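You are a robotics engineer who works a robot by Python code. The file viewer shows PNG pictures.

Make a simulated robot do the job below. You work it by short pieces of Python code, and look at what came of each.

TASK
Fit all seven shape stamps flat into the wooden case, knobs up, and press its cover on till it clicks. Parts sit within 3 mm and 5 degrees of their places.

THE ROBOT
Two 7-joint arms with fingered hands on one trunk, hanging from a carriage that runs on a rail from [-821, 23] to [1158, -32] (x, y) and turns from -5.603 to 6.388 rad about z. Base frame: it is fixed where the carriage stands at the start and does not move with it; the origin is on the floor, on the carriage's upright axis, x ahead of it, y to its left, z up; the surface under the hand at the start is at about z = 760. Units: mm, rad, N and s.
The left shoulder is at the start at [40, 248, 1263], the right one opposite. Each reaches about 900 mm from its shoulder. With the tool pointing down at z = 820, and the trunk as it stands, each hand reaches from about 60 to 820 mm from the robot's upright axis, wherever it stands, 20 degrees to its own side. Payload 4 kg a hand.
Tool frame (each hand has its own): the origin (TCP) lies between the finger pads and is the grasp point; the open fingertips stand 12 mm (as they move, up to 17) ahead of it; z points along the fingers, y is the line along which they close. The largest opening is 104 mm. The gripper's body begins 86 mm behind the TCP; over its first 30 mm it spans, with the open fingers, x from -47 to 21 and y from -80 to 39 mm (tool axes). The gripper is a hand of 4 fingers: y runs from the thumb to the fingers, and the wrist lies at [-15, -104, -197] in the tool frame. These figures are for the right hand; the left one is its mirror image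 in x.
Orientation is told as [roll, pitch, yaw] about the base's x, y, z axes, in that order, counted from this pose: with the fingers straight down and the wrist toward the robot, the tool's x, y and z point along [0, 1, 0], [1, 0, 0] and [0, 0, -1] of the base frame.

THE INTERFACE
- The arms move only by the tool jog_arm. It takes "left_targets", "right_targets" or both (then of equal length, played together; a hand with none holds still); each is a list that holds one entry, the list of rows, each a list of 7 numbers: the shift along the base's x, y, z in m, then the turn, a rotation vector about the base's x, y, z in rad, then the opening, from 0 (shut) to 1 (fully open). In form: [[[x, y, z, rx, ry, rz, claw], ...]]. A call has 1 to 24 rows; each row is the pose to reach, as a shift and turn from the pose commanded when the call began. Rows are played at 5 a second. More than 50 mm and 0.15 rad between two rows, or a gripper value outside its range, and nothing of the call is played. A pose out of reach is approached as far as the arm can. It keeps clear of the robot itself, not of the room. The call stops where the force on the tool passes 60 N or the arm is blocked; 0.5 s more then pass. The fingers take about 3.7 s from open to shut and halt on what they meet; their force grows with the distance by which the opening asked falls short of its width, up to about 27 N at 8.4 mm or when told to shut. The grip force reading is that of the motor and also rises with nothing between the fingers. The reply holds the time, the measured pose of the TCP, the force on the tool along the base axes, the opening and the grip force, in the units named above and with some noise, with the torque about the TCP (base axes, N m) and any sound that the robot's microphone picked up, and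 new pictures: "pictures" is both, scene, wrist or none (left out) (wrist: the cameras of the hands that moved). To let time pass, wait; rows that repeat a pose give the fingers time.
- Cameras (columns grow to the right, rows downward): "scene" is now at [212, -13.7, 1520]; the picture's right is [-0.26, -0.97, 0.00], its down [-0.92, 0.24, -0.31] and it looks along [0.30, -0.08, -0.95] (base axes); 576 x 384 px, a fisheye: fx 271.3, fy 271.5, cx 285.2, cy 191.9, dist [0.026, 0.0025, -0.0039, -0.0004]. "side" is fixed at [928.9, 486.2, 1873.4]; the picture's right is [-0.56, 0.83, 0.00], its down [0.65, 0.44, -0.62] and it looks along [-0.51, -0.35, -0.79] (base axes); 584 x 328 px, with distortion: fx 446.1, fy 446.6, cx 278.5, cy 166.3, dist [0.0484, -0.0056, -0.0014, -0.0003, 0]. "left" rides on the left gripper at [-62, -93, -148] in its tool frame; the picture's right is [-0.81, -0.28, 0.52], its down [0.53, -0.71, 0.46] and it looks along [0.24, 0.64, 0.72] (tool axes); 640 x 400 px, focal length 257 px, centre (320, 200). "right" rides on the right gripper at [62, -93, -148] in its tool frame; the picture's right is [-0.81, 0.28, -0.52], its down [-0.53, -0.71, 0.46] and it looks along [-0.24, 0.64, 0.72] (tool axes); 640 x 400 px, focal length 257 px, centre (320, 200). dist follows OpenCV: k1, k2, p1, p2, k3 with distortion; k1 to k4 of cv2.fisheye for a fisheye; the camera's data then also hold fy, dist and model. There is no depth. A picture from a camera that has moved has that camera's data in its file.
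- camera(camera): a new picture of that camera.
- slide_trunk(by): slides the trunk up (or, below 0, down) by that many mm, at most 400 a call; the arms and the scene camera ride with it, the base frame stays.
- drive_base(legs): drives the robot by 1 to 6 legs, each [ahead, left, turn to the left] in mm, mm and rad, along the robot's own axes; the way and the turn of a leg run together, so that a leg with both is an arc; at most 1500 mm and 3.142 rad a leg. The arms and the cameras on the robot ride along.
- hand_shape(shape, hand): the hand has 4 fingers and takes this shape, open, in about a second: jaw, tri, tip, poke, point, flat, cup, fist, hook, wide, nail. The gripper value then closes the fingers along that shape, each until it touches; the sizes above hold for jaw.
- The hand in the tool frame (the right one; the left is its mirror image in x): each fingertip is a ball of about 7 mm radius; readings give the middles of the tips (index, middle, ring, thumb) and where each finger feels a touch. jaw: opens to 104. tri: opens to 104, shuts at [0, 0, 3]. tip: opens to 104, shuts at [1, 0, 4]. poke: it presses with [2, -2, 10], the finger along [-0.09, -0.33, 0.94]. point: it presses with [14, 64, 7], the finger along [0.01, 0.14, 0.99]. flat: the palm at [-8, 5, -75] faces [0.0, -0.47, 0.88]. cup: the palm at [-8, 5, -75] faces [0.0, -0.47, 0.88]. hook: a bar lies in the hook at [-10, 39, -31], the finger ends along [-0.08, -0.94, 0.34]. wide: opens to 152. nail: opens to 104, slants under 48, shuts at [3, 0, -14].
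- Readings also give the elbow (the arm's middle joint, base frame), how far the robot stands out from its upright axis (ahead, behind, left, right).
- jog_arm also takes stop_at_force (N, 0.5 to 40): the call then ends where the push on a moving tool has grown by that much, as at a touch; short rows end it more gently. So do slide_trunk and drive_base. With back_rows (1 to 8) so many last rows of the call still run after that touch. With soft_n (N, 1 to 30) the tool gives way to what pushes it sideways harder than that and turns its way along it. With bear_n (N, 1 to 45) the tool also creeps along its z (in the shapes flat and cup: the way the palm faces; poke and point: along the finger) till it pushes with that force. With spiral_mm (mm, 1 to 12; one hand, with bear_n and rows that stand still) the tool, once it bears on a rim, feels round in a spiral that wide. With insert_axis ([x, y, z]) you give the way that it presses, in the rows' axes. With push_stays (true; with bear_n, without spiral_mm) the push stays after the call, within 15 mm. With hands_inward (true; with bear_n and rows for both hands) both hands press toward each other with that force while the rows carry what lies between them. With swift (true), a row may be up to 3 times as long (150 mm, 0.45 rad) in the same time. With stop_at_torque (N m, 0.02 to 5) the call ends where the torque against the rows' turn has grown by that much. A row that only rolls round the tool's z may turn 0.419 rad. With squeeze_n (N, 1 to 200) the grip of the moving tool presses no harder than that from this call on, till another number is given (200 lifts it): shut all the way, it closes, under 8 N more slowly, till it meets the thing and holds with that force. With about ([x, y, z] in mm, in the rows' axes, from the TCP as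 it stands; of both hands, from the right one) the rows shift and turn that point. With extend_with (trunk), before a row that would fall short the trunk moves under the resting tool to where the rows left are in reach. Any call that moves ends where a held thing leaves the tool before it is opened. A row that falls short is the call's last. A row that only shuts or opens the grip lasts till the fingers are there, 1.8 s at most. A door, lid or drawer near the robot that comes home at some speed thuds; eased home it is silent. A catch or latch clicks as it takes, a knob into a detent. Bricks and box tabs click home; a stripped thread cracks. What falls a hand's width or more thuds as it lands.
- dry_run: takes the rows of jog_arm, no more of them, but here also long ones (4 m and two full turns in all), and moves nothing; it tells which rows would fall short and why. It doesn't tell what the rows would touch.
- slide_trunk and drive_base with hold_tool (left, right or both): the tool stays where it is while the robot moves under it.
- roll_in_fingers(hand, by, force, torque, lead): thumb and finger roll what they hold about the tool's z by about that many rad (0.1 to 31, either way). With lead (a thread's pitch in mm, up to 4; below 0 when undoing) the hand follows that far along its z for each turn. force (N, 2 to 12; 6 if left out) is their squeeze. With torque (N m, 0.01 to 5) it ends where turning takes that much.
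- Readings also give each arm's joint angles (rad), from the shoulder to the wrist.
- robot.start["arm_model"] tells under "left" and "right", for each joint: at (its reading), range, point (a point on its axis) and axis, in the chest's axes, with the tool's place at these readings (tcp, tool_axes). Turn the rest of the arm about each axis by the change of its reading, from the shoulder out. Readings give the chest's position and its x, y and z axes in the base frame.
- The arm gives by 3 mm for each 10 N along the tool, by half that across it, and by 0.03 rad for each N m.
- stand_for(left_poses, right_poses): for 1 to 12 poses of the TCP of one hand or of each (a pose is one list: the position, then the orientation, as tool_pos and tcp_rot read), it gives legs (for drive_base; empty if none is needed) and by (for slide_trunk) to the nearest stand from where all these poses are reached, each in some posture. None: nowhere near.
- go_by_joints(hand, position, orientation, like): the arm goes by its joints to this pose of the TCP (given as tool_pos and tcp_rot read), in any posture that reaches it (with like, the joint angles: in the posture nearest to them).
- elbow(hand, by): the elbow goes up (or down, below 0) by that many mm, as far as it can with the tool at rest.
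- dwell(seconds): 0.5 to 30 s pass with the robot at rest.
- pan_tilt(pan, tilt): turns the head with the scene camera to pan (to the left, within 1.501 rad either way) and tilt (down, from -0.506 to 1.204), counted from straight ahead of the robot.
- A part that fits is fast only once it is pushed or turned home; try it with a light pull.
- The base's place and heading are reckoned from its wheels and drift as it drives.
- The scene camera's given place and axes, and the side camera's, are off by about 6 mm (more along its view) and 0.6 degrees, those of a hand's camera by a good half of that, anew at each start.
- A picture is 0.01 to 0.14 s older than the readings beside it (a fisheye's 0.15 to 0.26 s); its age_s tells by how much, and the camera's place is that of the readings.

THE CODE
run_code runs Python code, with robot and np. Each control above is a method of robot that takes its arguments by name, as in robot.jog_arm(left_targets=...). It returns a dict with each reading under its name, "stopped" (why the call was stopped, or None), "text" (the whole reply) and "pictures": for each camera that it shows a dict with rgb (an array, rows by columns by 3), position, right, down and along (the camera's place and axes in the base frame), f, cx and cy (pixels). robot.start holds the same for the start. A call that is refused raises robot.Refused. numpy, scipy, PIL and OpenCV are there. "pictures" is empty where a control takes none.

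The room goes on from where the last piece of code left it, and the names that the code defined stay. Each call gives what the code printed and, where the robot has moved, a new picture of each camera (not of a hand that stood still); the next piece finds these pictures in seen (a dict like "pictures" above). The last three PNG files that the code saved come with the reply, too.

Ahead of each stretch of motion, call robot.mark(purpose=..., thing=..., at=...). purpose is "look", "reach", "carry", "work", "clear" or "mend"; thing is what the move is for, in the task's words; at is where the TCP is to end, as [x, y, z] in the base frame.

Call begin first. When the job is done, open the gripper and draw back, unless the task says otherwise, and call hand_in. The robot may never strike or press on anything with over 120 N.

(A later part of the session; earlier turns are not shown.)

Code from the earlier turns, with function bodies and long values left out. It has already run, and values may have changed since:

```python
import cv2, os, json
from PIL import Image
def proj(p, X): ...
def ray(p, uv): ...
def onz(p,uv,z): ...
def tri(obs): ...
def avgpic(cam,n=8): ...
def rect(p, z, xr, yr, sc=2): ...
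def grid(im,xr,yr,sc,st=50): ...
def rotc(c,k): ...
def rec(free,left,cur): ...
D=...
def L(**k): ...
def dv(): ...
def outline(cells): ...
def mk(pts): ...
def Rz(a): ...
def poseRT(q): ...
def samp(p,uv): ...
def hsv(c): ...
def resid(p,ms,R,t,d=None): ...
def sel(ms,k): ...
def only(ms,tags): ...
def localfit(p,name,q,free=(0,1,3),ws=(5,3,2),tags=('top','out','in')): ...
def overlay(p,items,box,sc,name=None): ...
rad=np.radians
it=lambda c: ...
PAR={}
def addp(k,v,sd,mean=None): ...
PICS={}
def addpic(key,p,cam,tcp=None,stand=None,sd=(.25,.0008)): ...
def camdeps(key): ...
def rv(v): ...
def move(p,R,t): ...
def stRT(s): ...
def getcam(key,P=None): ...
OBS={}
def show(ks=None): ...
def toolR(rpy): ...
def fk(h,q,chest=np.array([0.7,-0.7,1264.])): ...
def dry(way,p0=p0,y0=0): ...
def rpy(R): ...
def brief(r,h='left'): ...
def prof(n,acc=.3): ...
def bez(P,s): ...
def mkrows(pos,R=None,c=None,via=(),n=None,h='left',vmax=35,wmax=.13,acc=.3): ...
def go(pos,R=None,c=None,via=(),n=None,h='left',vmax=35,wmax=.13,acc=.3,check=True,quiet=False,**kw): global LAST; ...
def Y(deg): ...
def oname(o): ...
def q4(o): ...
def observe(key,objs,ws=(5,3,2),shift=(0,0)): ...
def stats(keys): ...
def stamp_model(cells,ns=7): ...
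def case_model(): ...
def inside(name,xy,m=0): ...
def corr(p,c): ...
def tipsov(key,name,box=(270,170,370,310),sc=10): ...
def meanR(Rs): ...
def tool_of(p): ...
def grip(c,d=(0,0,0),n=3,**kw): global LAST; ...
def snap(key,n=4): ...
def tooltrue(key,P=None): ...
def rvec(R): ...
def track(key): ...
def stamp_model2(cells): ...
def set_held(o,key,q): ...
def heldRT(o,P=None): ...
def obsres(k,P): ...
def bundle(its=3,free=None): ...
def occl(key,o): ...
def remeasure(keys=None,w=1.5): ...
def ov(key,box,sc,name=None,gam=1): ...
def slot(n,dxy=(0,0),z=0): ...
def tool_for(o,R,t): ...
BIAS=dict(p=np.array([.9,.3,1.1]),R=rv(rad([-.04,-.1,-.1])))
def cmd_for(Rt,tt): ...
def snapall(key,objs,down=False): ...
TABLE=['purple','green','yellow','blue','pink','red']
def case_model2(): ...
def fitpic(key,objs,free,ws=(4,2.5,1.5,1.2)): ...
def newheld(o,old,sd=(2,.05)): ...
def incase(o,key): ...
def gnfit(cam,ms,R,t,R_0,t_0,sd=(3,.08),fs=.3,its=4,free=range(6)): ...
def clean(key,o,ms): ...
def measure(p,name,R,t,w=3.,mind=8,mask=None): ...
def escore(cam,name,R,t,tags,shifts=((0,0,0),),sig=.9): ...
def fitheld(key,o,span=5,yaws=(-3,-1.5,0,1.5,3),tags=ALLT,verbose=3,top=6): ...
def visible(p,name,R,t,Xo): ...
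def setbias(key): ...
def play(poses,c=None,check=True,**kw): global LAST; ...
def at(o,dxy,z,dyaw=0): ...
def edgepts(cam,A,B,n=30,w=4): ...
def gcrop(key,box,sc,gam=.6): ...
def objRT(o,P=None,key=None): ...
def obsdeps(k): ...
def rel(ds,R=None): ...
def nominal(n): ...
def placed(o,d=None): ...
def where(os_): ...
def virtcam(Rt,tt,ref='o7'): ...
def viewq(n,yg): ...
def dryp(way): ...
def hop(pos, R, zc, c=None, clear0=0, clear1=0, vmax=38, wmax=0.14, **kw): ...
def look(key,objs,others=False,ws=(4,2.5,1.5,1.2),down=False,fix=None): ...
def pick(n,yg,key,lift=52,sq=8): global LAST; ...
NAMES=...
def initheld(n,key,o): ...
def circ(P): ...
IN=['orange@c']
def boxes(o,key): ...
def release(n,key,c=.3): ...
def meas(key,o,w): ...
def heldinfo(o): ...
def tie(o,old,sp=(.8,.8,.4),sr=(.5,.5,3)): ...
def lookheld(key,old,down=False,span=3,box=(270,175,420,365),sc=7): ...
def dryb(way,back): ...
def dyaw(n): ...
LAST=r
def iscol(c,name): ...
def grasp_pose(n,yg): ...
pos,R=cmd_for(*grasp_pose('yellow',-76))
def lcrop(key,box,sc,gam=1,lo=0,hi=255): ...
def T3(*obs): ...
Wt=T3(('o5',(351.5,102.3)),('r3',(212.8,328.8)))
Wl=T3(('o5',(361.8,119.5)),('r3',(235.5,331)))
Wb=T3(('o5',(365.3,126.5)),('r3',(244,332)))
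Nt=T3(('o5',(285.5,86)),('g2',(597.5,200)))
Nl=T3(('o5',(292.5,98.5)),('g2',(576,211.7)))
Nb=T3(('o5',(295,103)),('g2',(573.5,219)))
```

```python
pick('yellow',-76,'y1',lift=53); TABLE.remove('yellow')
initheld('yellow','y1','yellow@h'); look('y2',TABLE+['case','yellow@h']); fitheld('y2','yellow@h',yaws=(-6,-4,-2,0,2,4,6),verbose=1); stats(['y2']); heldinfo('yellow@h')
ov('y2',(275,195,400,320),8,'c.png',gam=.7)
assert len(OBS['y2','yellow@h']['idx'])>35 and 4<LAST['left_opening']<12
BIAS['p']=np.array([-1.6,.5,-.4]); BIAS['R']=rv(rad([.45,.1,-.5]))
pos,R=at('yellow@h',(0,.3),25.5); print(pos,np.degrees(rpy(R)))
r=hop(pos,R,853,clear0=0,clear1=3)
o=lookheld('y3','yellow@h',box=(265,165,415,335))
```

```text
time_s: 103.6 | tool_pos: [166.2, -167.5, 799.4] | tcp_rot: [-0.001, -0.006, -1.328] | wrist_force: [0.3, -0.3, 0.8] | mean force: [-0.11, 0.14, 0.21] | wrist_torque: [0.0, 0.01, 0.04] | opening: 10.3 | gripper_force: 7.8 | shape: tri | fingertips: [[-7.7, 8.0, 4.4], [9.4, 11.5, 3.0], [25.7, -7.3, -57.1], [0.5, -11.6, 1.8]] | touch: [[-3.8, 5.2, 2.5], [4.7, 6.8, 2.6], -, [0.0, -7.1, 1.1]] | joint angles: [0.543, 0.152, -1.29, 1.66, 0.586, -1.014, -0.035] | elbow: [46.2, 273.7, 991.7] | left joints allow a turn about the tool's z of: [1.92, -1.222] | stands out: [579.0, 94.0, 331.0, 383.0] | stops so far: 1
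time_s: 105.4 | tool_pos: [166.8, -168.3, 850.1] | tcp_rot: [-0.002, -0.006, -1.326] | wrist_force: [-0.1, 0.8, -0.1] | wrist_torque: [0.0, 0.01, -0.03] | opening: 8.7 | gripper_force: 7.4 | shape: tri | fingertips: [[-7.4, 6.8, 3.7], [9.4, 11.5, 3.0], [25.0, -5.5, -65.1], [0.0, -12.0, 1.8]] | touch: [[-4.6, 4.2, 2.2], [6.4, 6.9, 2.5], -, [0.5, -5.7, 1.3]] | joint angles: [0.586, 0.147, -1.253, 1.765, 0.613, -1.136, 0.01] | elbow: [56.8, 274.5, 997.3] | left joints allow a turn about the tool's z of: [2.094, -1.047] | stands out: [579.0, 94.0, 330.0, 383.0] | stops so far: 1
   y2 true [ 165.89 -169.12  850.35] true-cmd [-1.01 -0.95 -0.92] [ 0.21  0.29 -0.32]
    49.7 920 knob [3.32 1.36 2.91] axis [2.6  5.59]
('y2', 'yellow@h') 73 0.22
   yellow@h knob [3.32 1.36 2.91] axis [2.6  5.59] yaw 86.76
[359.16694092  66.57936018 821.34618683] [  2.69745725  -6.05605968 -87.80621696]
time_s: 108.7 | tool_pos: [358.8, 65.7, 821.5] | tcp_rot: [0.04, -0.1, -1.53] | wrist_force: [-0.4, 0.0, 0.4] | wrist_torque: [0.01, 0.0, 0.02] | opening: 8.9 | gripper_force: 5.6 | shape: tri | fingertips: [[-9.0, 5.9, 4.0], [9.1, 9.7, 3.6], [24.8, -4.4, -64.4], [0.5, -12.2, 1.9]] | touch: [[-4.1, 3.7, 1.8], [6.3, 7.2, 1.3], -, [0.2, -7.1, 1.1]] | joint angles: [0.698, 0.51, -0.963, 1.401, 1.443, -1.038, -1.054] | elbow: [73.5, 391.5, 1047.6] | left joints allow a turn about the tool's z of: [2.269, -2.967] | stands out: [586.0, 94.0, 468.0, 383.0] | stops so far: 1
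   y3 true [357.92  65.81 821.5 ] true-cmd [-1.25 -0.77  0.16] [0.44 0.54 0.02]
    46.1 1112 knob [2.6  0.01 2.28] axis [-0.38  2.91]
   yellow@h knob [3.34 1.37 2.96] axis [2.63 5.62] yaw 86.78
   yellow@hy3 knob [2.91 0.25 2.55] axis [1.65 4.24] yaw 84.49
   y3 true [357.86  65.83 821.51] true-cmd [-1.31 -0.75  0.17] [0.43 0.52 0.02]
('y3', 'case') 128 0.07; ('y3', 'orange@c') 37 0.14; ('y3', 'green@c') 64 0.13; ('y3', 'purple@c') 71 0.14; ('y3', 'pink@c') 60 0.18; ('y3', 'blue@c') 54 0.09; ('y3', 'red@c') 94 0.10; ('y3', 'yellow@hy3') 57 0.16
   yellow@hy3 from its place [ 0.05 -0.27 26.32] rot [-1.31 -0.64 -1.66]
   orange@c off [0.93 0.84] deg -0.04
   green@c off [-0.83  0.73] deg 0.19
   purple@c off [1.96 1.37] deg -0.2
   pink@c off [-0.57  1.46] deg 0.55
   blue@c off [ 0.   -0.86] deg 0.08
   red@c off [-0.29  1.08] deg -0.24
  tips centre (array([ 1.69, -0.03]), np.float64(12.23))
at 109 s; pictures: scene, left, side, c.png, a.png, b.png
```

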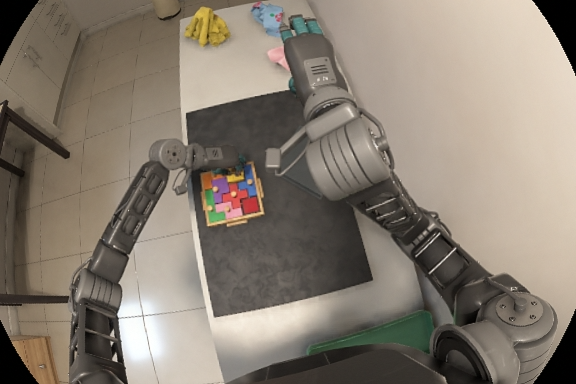

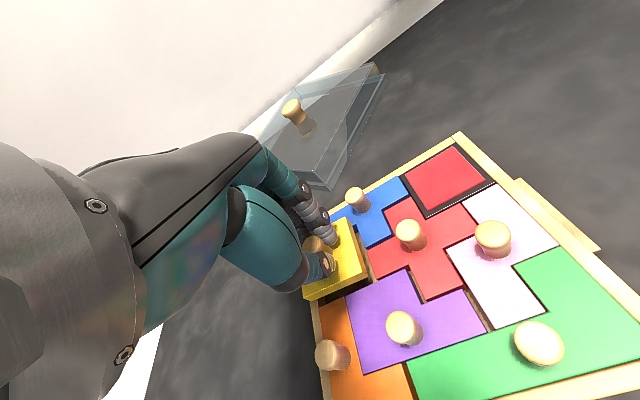

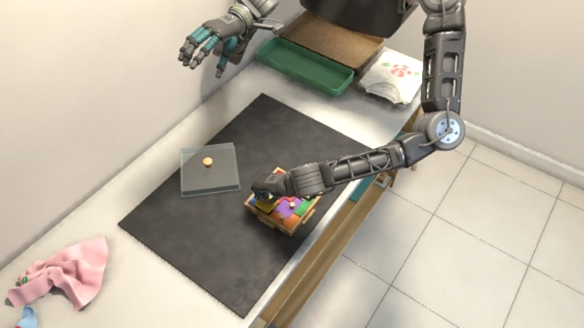

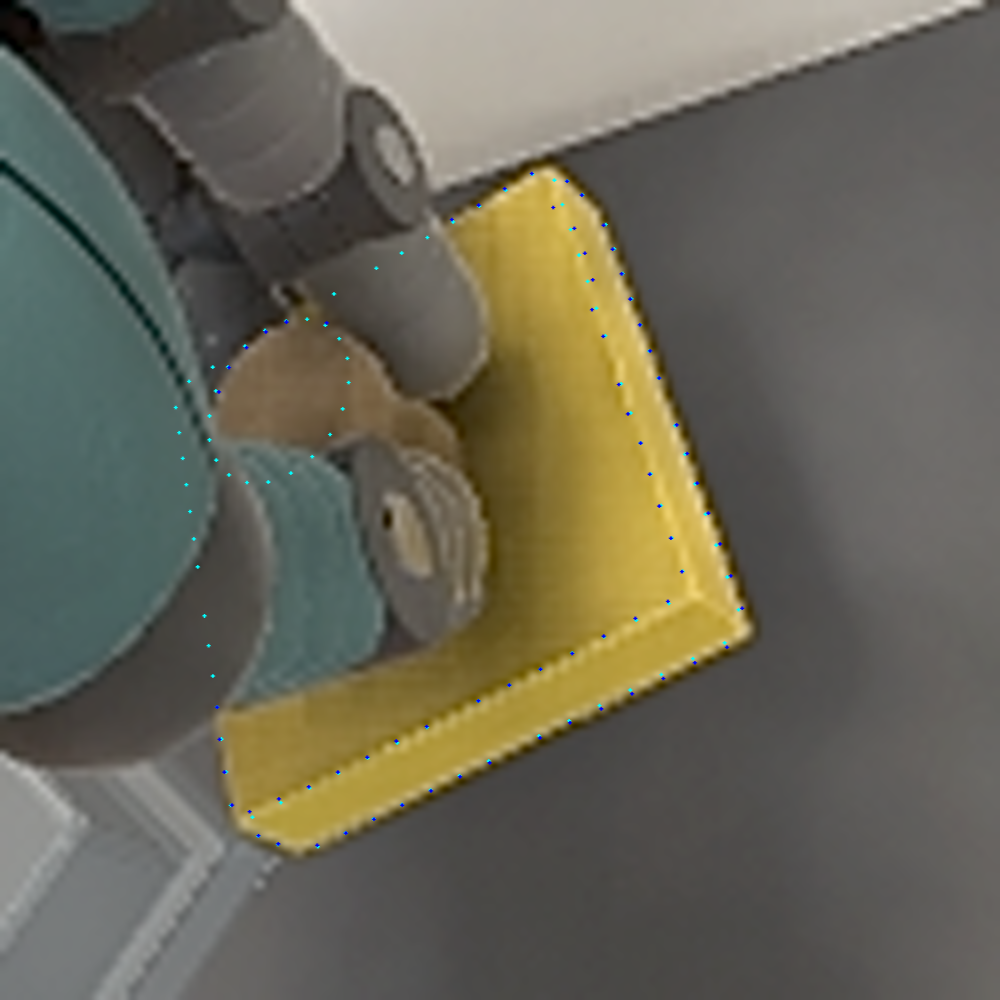

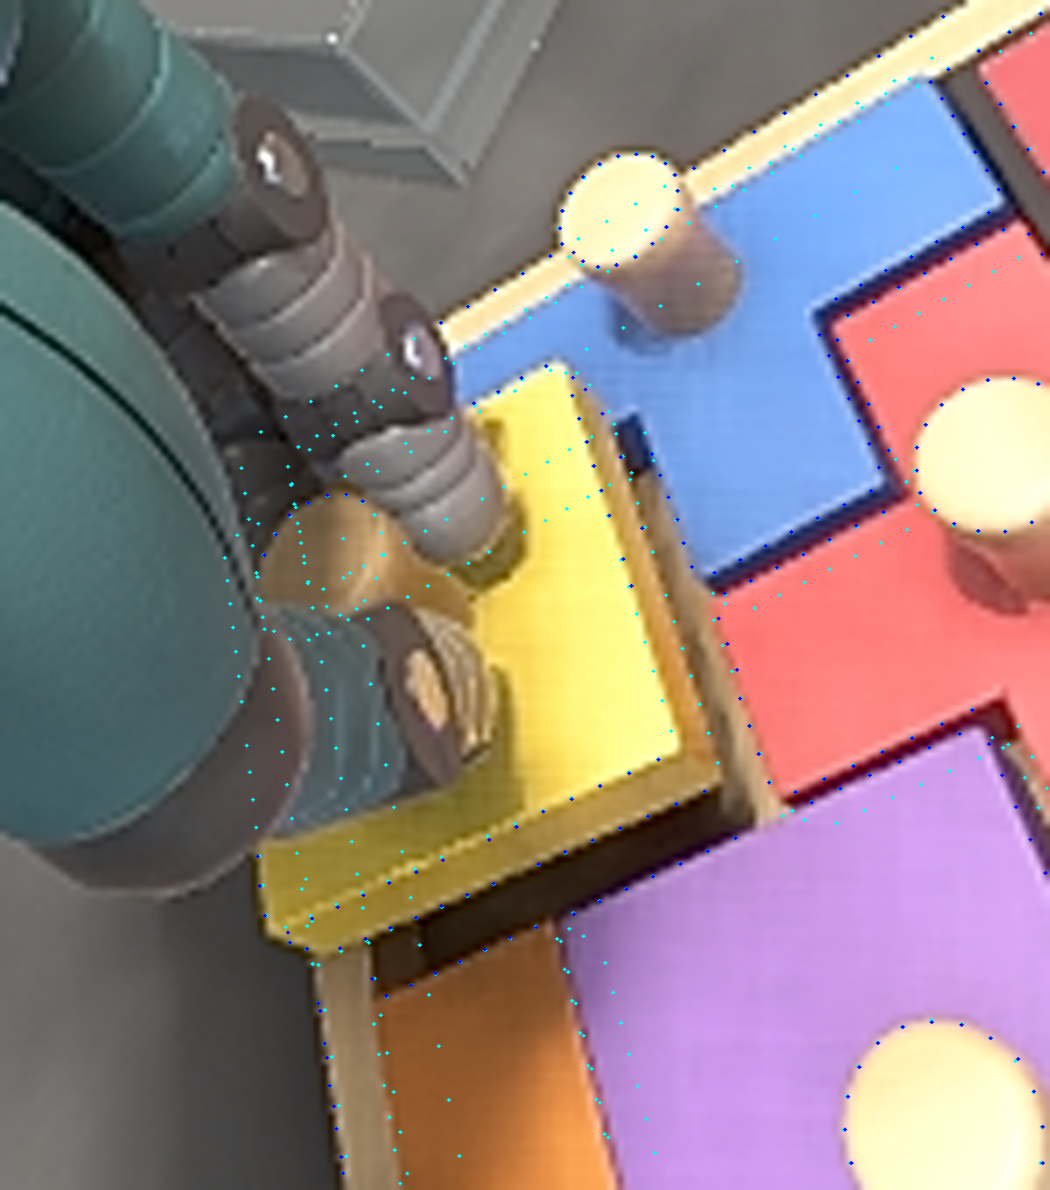

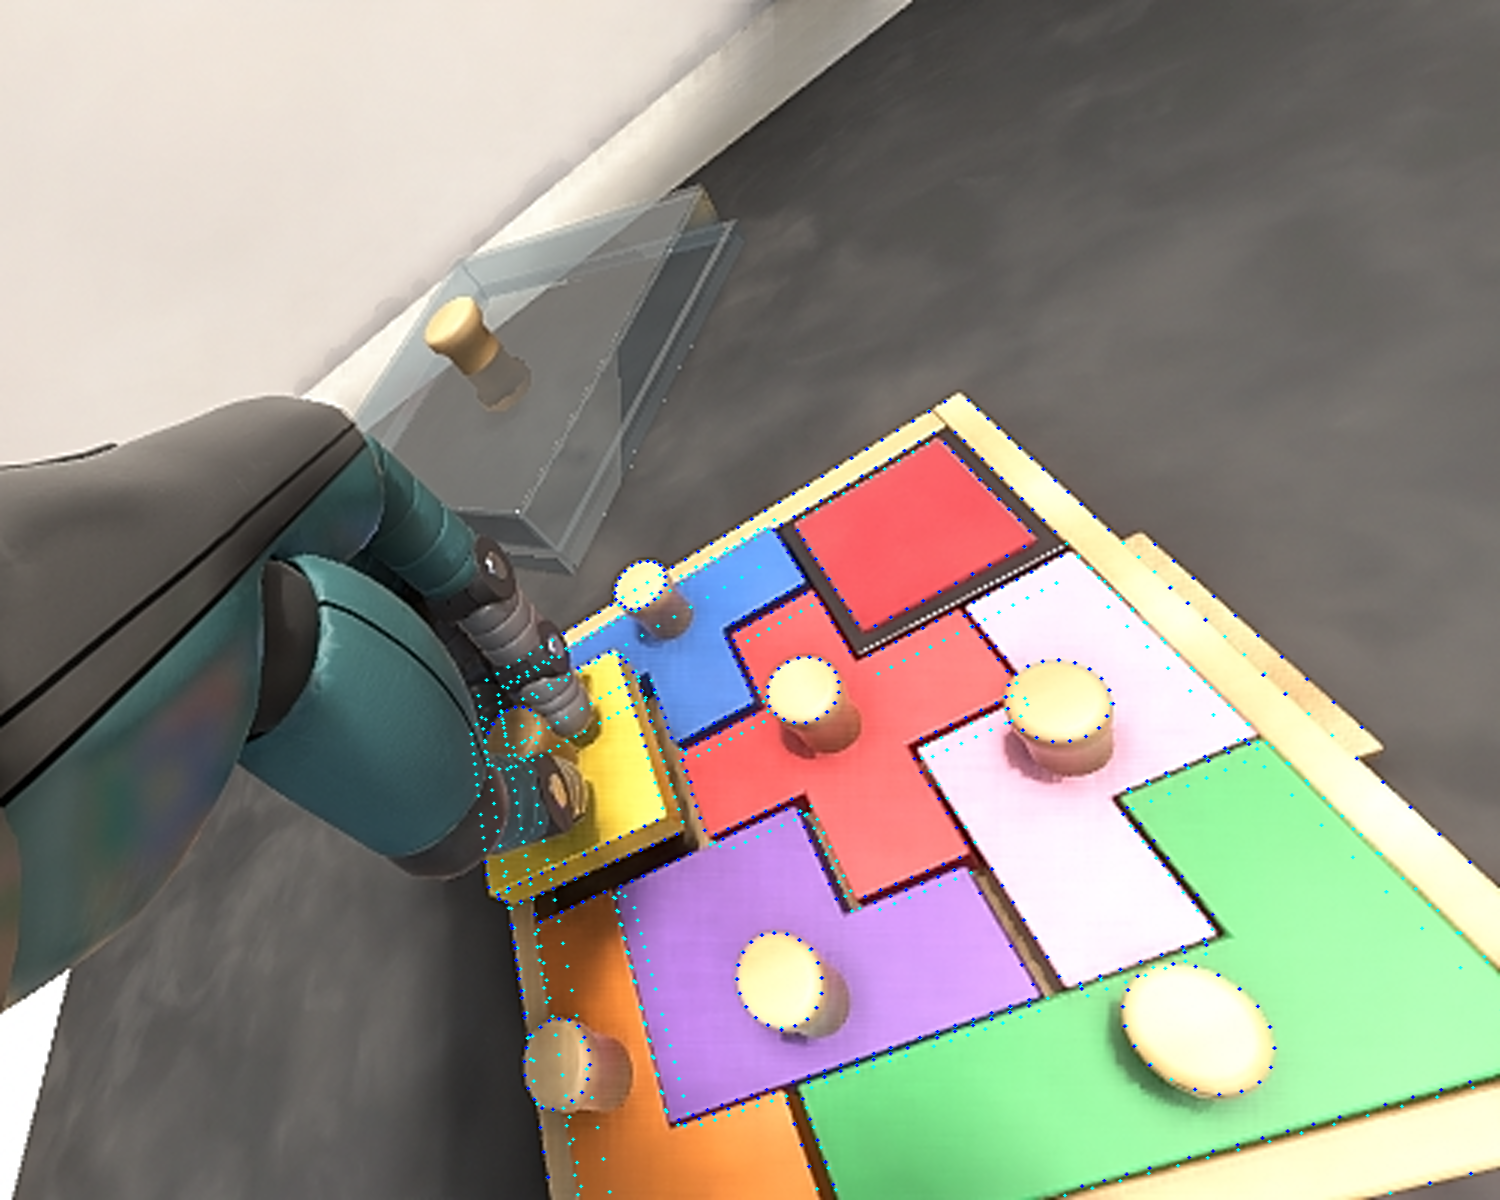

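```python
setbias('y3')
r=play([at(o,(-.1,.2),z) for z in(25.5,23.5,20.5,17,13.5,10.5,8.8)],stop_at_force=3)
o=lookheld('y4',o,down=True,box=(265,165,415,335))
```

```text
time_s: 110.5 | tool_pos: [358.9, 66.1, 804.5] | tcp_rot: [0.038, -0.08, -1.504] | wrist_force: [0.4, -0.5, 1.0] | wrist_torque: [0.04, 0.03, 0.05] | opening: 9.0 | gripper_force: 5.9 | shape: tri | fingertips: [[-9.0, 5.9, 4.0], [9.1, 9.7, 3.6], [24.8, -4.4, -64.4], [0.5, -12.2, 1.9]] | touch: [[-3.1, 3.9, 3.0], [6.2, 7.1, 1.7], -, [0.2, -7.5, 4.0]] | joint angles: [0.696, 0.501, -0.997, 1.368, 1.428, -0.998, -1.044] | elbow: [74.1, 386.0, 1044.3] | left joints allow a turn about the tool's z of: [2.094, -2.967] | stands out: [585.0, 94.0, 465.0, 383.0] | stops so far: 1
   y4 true [358.09  66.43 803.37] true-cmd [-1.16 -0.02 -0.49] [ 0.16  0.08 -0.13]
    38.4 799 knob [2.75 0.58 2.78] axis [2.64 4.01]
   yellow@hy3 knob [2.91 0.25 2.56] axis [1.64 4.25] yaw 84.47
   yellow@hy4 knob [2.66 0.43 2.47] axis [1.91 4.09] yaw 84.86
   y4 true [358.07  66.43 803.39] true-cmd [-1.18 -0.02 -0.48] [ 0.15  0.08 -0.13]
('y4', 'case') 120 0.07; ('y4', 'orange@c') 27 0.12; ('y4', 'green@c') 64 0.14; ('y4', 'purple@c') 66 0.13; ('y4', 'pink@c') 60 0.13; ('y4', 'blue@c') 51 0.12; ('y4', 'red@c') 84 0.10; ('y4', 'yellow@hy4') 39 0.06
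   yellow@hy4 from its place [-0.13  0.57  8.28] rot [-0.44 -0.2   0.2 ]
   orange@c off [0.93 0.83] deg -0.03
   green@c off [-0.83  0.75] deg 0.18
   purple@c off [1.95 1.37] deg -0.2
   pink@c off [-0.59  1.45] deg 0.57
   blue@c off [-0.01 -0.88] deg 0.06
   red@c off [-0.33  1.07] deg -0.22
  tips centre (array([ 1.69, -0.03]), np.float64(12.23))
at 111 s; pictures: scene, left, side, a.png, b.png
```

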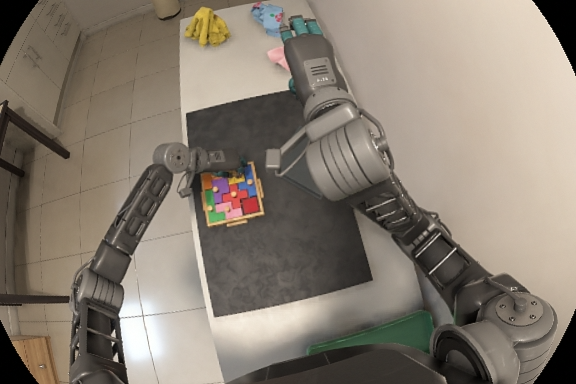

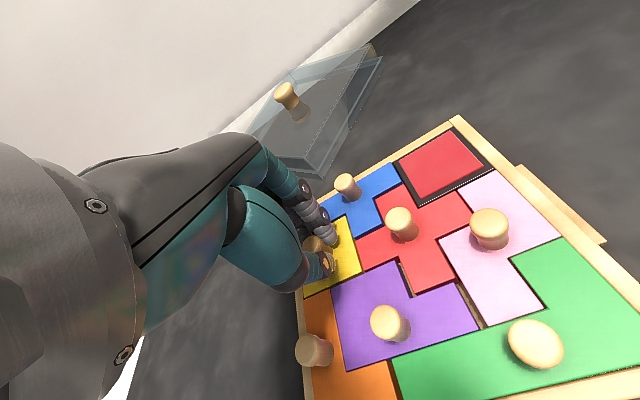

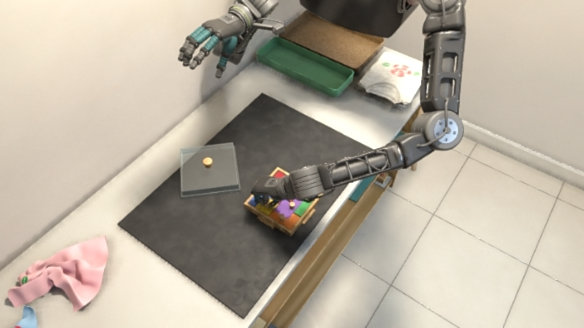

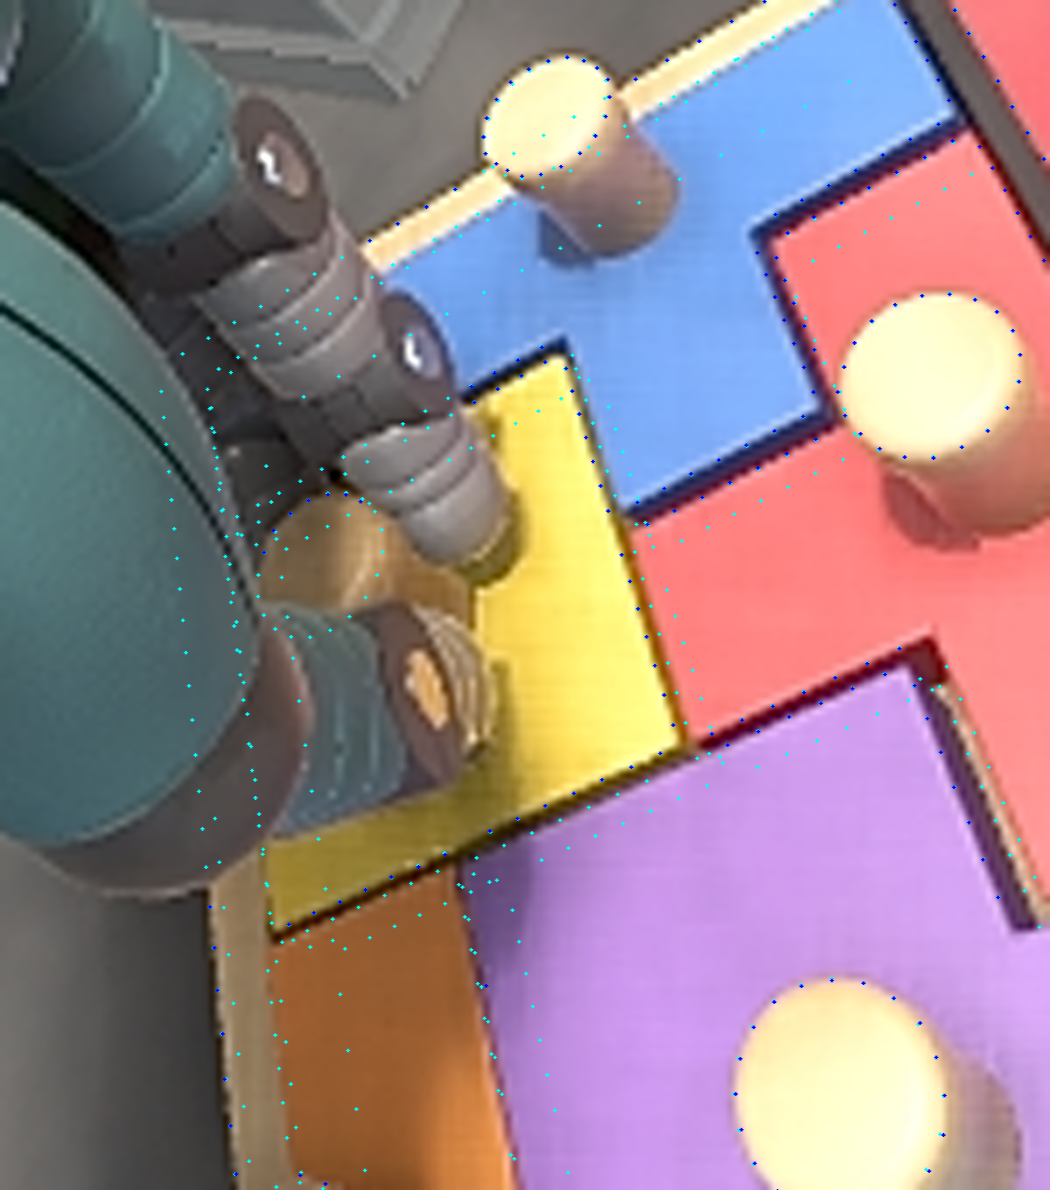

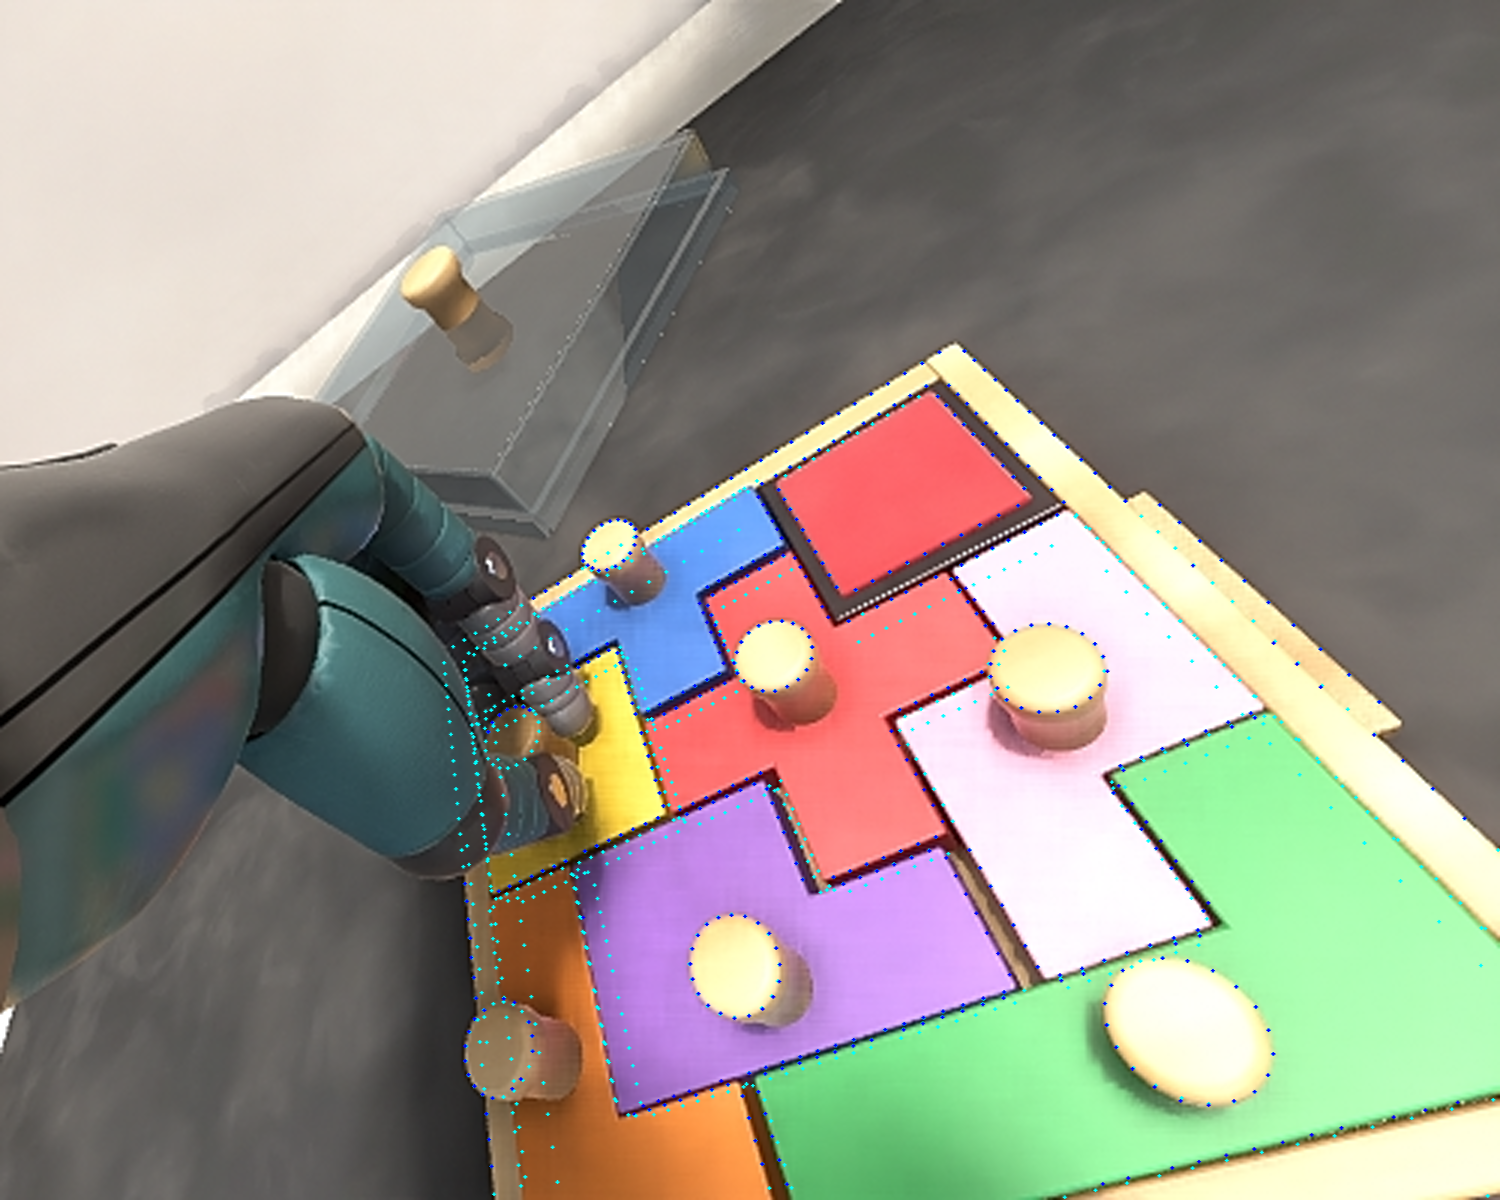

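```python
release('yellow','y5',c=.23)
def checkflat(key,os_):
    for o_ in os_:
        if (key,o_) not in OBS: continue
        cam=getcam(key); R,t=objRT(o_); R2,t2=gnfit(cam,OBS[key,o_],R,t,R,t,sd=(3,.05)); Rs,ts=slot(oname(o_),z=PAR['rest'][0]); Rc=objRT('case')[0]
        print('  ',o_,len(OBS[key,o_]['idx']),(Rc.T@(t2+10*R2[:,2]-ts-[0,0,10])).round(2),np.degrees(rvec(R2@Rs.T)).round(1))
checkflat('y5',IN)
for yg in(-50,-60,-70,-80,-90):
    for dy in(44.5,-45.5): print(yg,dy,dryp([[358,66,860,-86],[352,-160,860,yg],[352,-160,819,yg],[352,-160,874,yg],[330,-30,874,yg+dy/2],[312,92,874,yg+dy],[312,92,825,yg+dy]]))
Image.fromarray(lcrop('y5',(240,35,395,190),9,lo=40,hi=220)).save('b.png')
```

```text
time_s: 112.2 | tool_pos: [359.3, 68.8, 803.3] | tcp_rot: [0.038, -0.079, -1.504] | wrist_force: [-0.1, 1.5, 1.4] | mean force: [0.0, -0.13, 1.04] | wrist_torque: [0.06, 0.0, 0.0] | opening: 22.4 | gripper_force: 0.1 | shape: tri | fingertips: [[-8.2, 16.3, 3.5], [9.0, 16.8, 3.0], [25.2, -6.5, -58.2], [0.1, -17.2, 3.0]] | touch: [-, -, -, [-4.4, -20.4, 11.0]] | joint angles: [0.696, 0.503, -0.997, 1.37, 1.426, -1.0, -1.042] | elbow: [74.1, 386.0, 1044.3] | left joints allow a turn about the tool's z of: [2.094, -2.967] | stands out: [585.0, 94.0, 466.0, 383.0] | stops so far: 1
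   y5 true [358.05  68.74 803.26] true-cmd [-1.2   2.29 -0.61] [ 0.35  0.1  -0.07]
('y5', 'case') 120 0.07; ('y5', 'orange@c') 23 0.16; ('y5', 'green@c') 56 0.11; ('y5', 'purple@c') 55 0.51; ('y5', 'pink@c') 60 0.16; ('y5', 'blue@c') 47 0.10; ('y5', 'red@c') 92 0.10; ('y5', 'yellow@c') 33 0.07
   orange@c off [0.94 0.84] deg -0.04
   green@c off [-0.83  0.76] deg 0.17
   purple@c off [1.95 1.38] deg -0.21
   pink@c off [-0.59  1.44] deg 0.57
   blue@c off [-0.03 -0.89] deg 0.04
   red@c off [-0.34  1.05] deg -0.22
   yellow@c off [-0.04 -2.02] deg 0.03
rest [8.1] +- [0.07]
o_case [311.58  91.7   -1.56] +- [0.17 0.17 0.05]
   orange@c 23 [1.09 0.95 0.23] [-0.  -1.2 -0.2]
   green@c 56 [-0.78  0.78 -0.07] [0.3 0.  0.1]
   purple@c 55 [ 1.98  1.48 -0.83] [-0.3 -0.1  0.1]
   pink@c 60 [-0.55  1.28 -0.15] [-0.3 -0.6  0.6]
   blue@c 47 [-0.13 -0.88  0.3 ] [-0.3 -0.4 -0.2]
   red@c 92 [-0.37  0.98 -0.05] [-0.2 -0.1 -0.2]
   yellow@c 33 [-0.11 -2.36  0.06] [-1.2  0.3 -0.4]
-50 44.5 every row is in reach
-50 -45.5 every row is in reach
-60 44.5 every row is in reach
-60 -45.5 every row is in reach
-70 44.5 every row is in reach
-70 -45.5 every row is in reach
-80 44.5 every row is in reach
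-80 -45.5 every row is in reach
-90 44.5 every row is in reach
-90 -45.5 every row is in reach
at 112 s; pictures: scene, left, side, a.png, b.png
```

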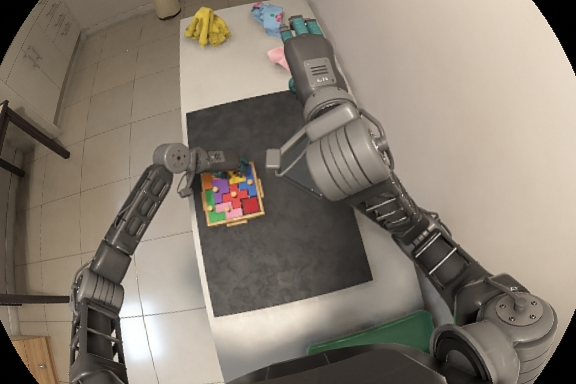

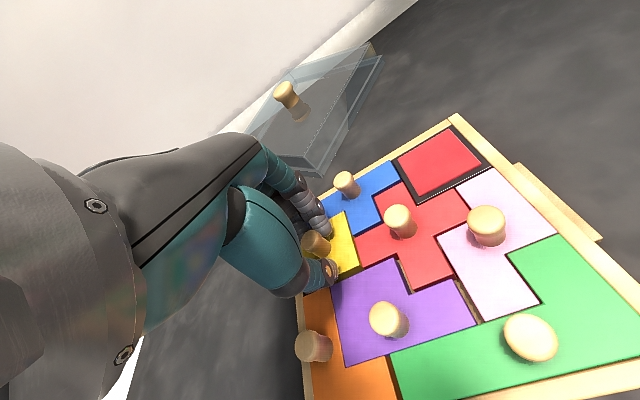

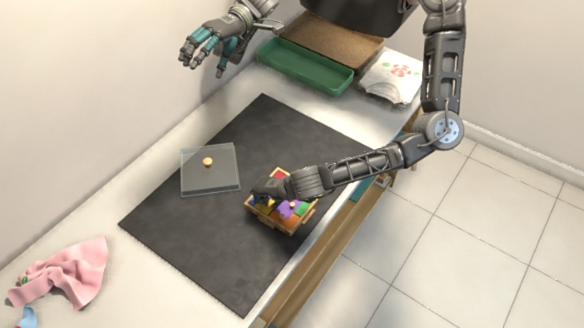

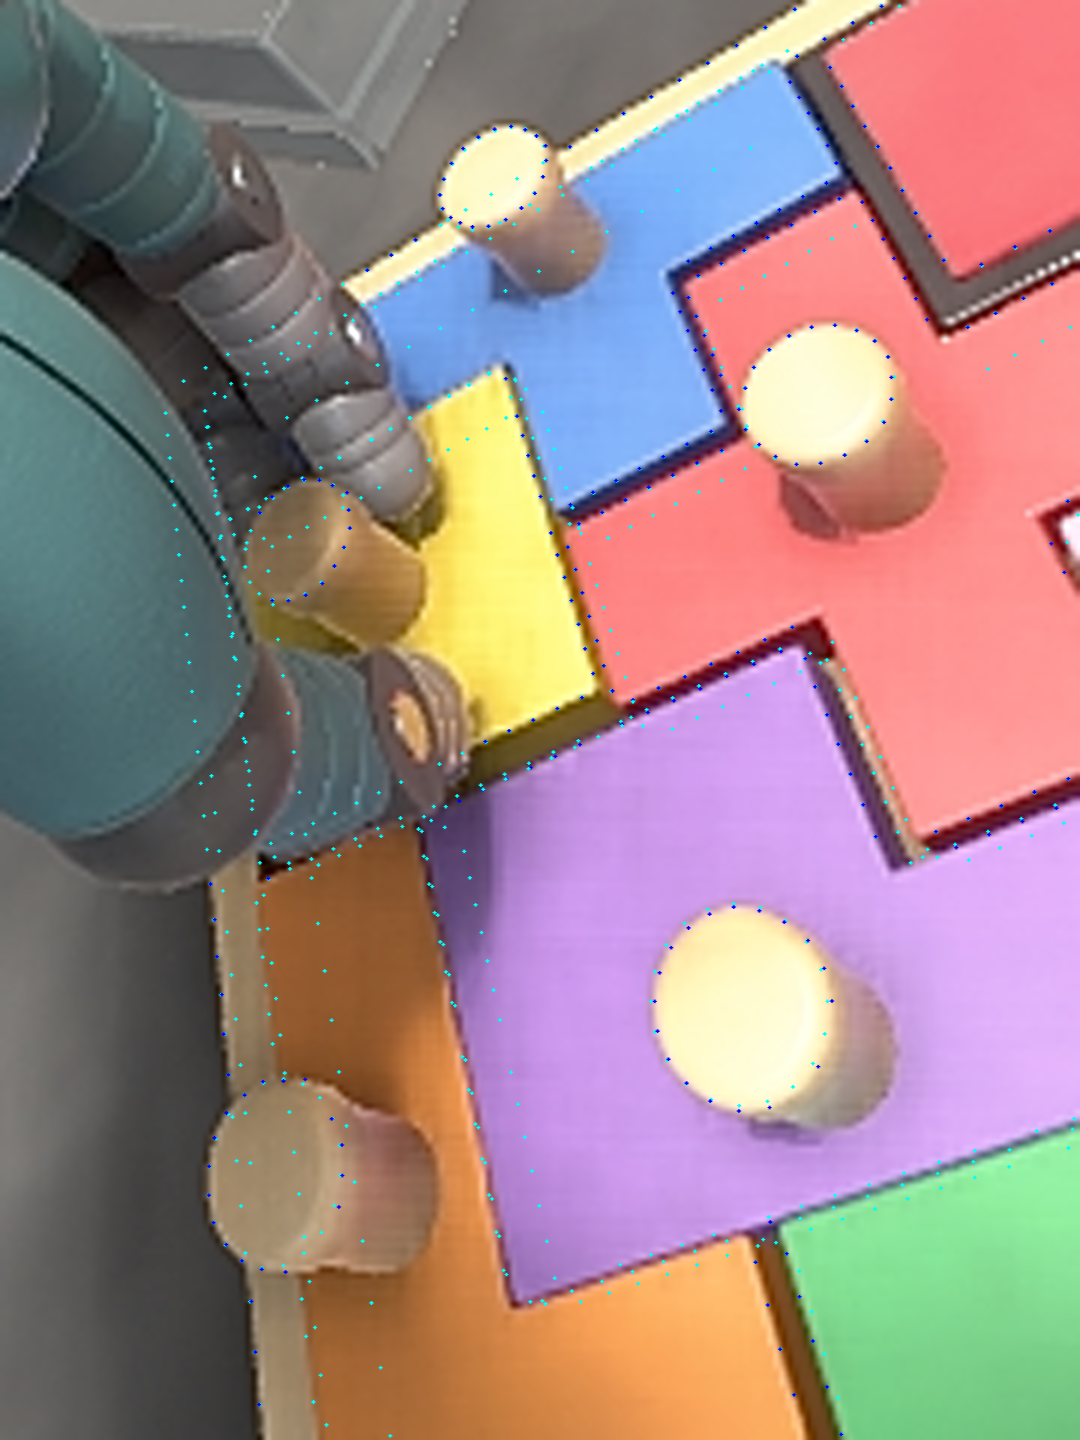

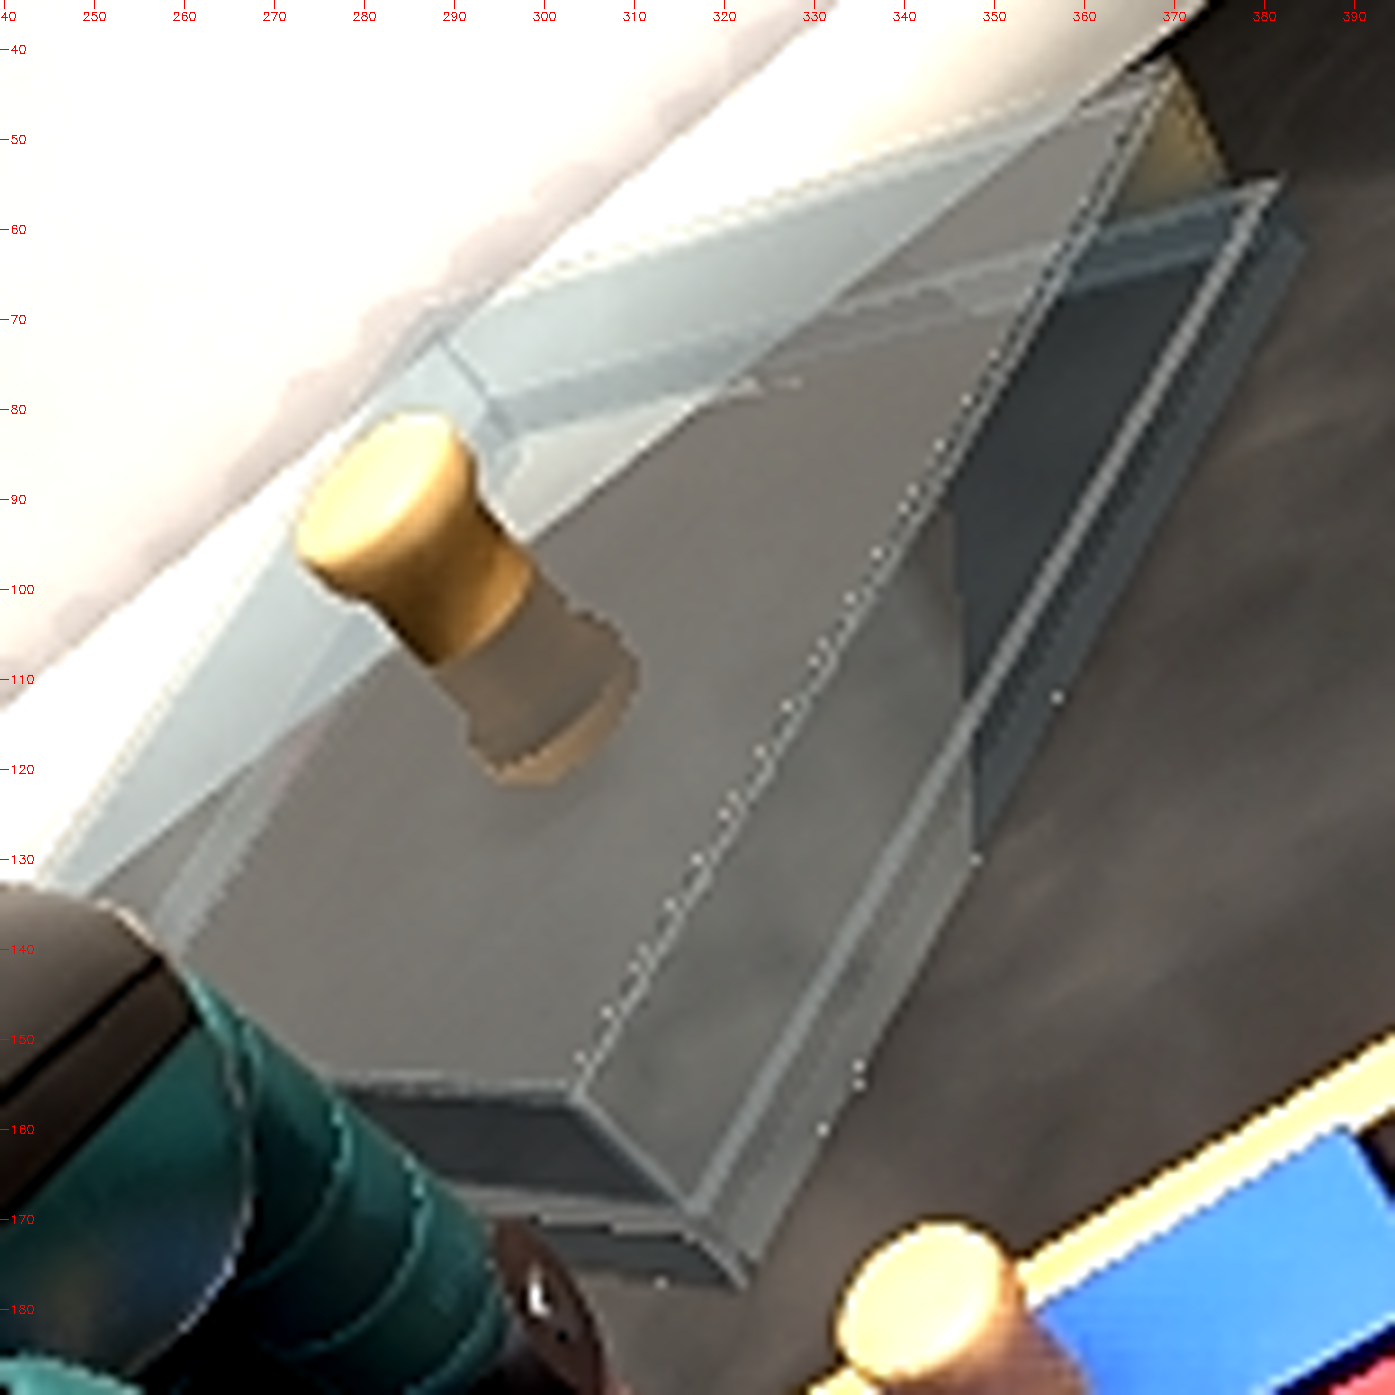

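```python
for k in('v5','p4','b3','b6','r3','r5','y3','y4','y5'): print(k); checkflat(k,['purple@c','pink@c'])
def rect2(key,z,sc=7):
    cam=getcam(key); Rc,tc=objRT('case'); g=np.arange(90,-90,-1/sc); X,Yy=np.meshgrid(g,g,indexing='ij')
    uv=proj(cam,np.stack([X,Yy,np.full_like(X,z)],-1)@Rc.T+tc).astype(np.float32); im=cv2.remap(cam['rgb'],uv[...,0],uv[...,1],cv2.INTER_CUBIC)
    for a in range(-3,4):
        for b in range(-3,4): cv2.drawMarker(im,(int(round((90-b*D['pitch'])*sc)),int(round((90-a*D['pitch'])*sc))),(0,255,255),cv2.MARKER_CROSS,14,1)
    return im
Image.fromarray(np.hstack([rect2('y4',18.1,5),rect2('y5',18.1,5)])).save('a.png')
```

```text
v5
   purple@c 28 [2.81 2.02 0.85] [ 0.1 -0.1  0.2]
p4
   purple@c 38 [ 2.22  1.2  -0.31] [ 0.2  0.2 -0.1]
b3
   purple@c 69 [1.95 1.38 0.08] [-0.2 -0.1 -0.2]
   pink@c 74 [-0.46  1.52  0.22] [-0.  -0.1  0.6]
b6
   purple@c 71 [2.01 1.39 0.3 ] [ 0.   0.  -0.2]
   pink@c 75 [-0.47  1.53  0.27] [-0.  -0.   0.6]
r3
   purple@c 65 [ 1.66  0.91 -1.35] [-0.5 -0.4 -0.1]
   pink@c 42 [-0.7   1.37 -0.26] [ 0.1 -0.1  0.4]
r5
   purple@c 64 [ 1.59  1.01 -1.04] [-0.4 -0.2 -0.1]
   pink@c 52 [-0.54  1.54  0.14] [ 0.  -0.2  0.3]
y3
   purple@c 71 [ 2.1   1.16 -0.76] [-0.3 -0.1 -0.2]
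   pink@c 60 [-0.55  1.34 -0.04] [-0.3 -0.5  0.7]
y4
   purple@c 66 [ 2.07  1.21 -0.61] [-0.3 -0.2 -0.2]
   pink@c 60 [-0.56  1.34 -0.04] [-0.3 -0.5  0.7]
y5
   purple@c 55 [ 1.98  1.48 -0.83] [-0.3 -0.1  0.1]
   pink@c 60 [-0.55  1.28 -0.15] [-0.3 -0.6  0.6]
at 112 s; pictures: a.png
```

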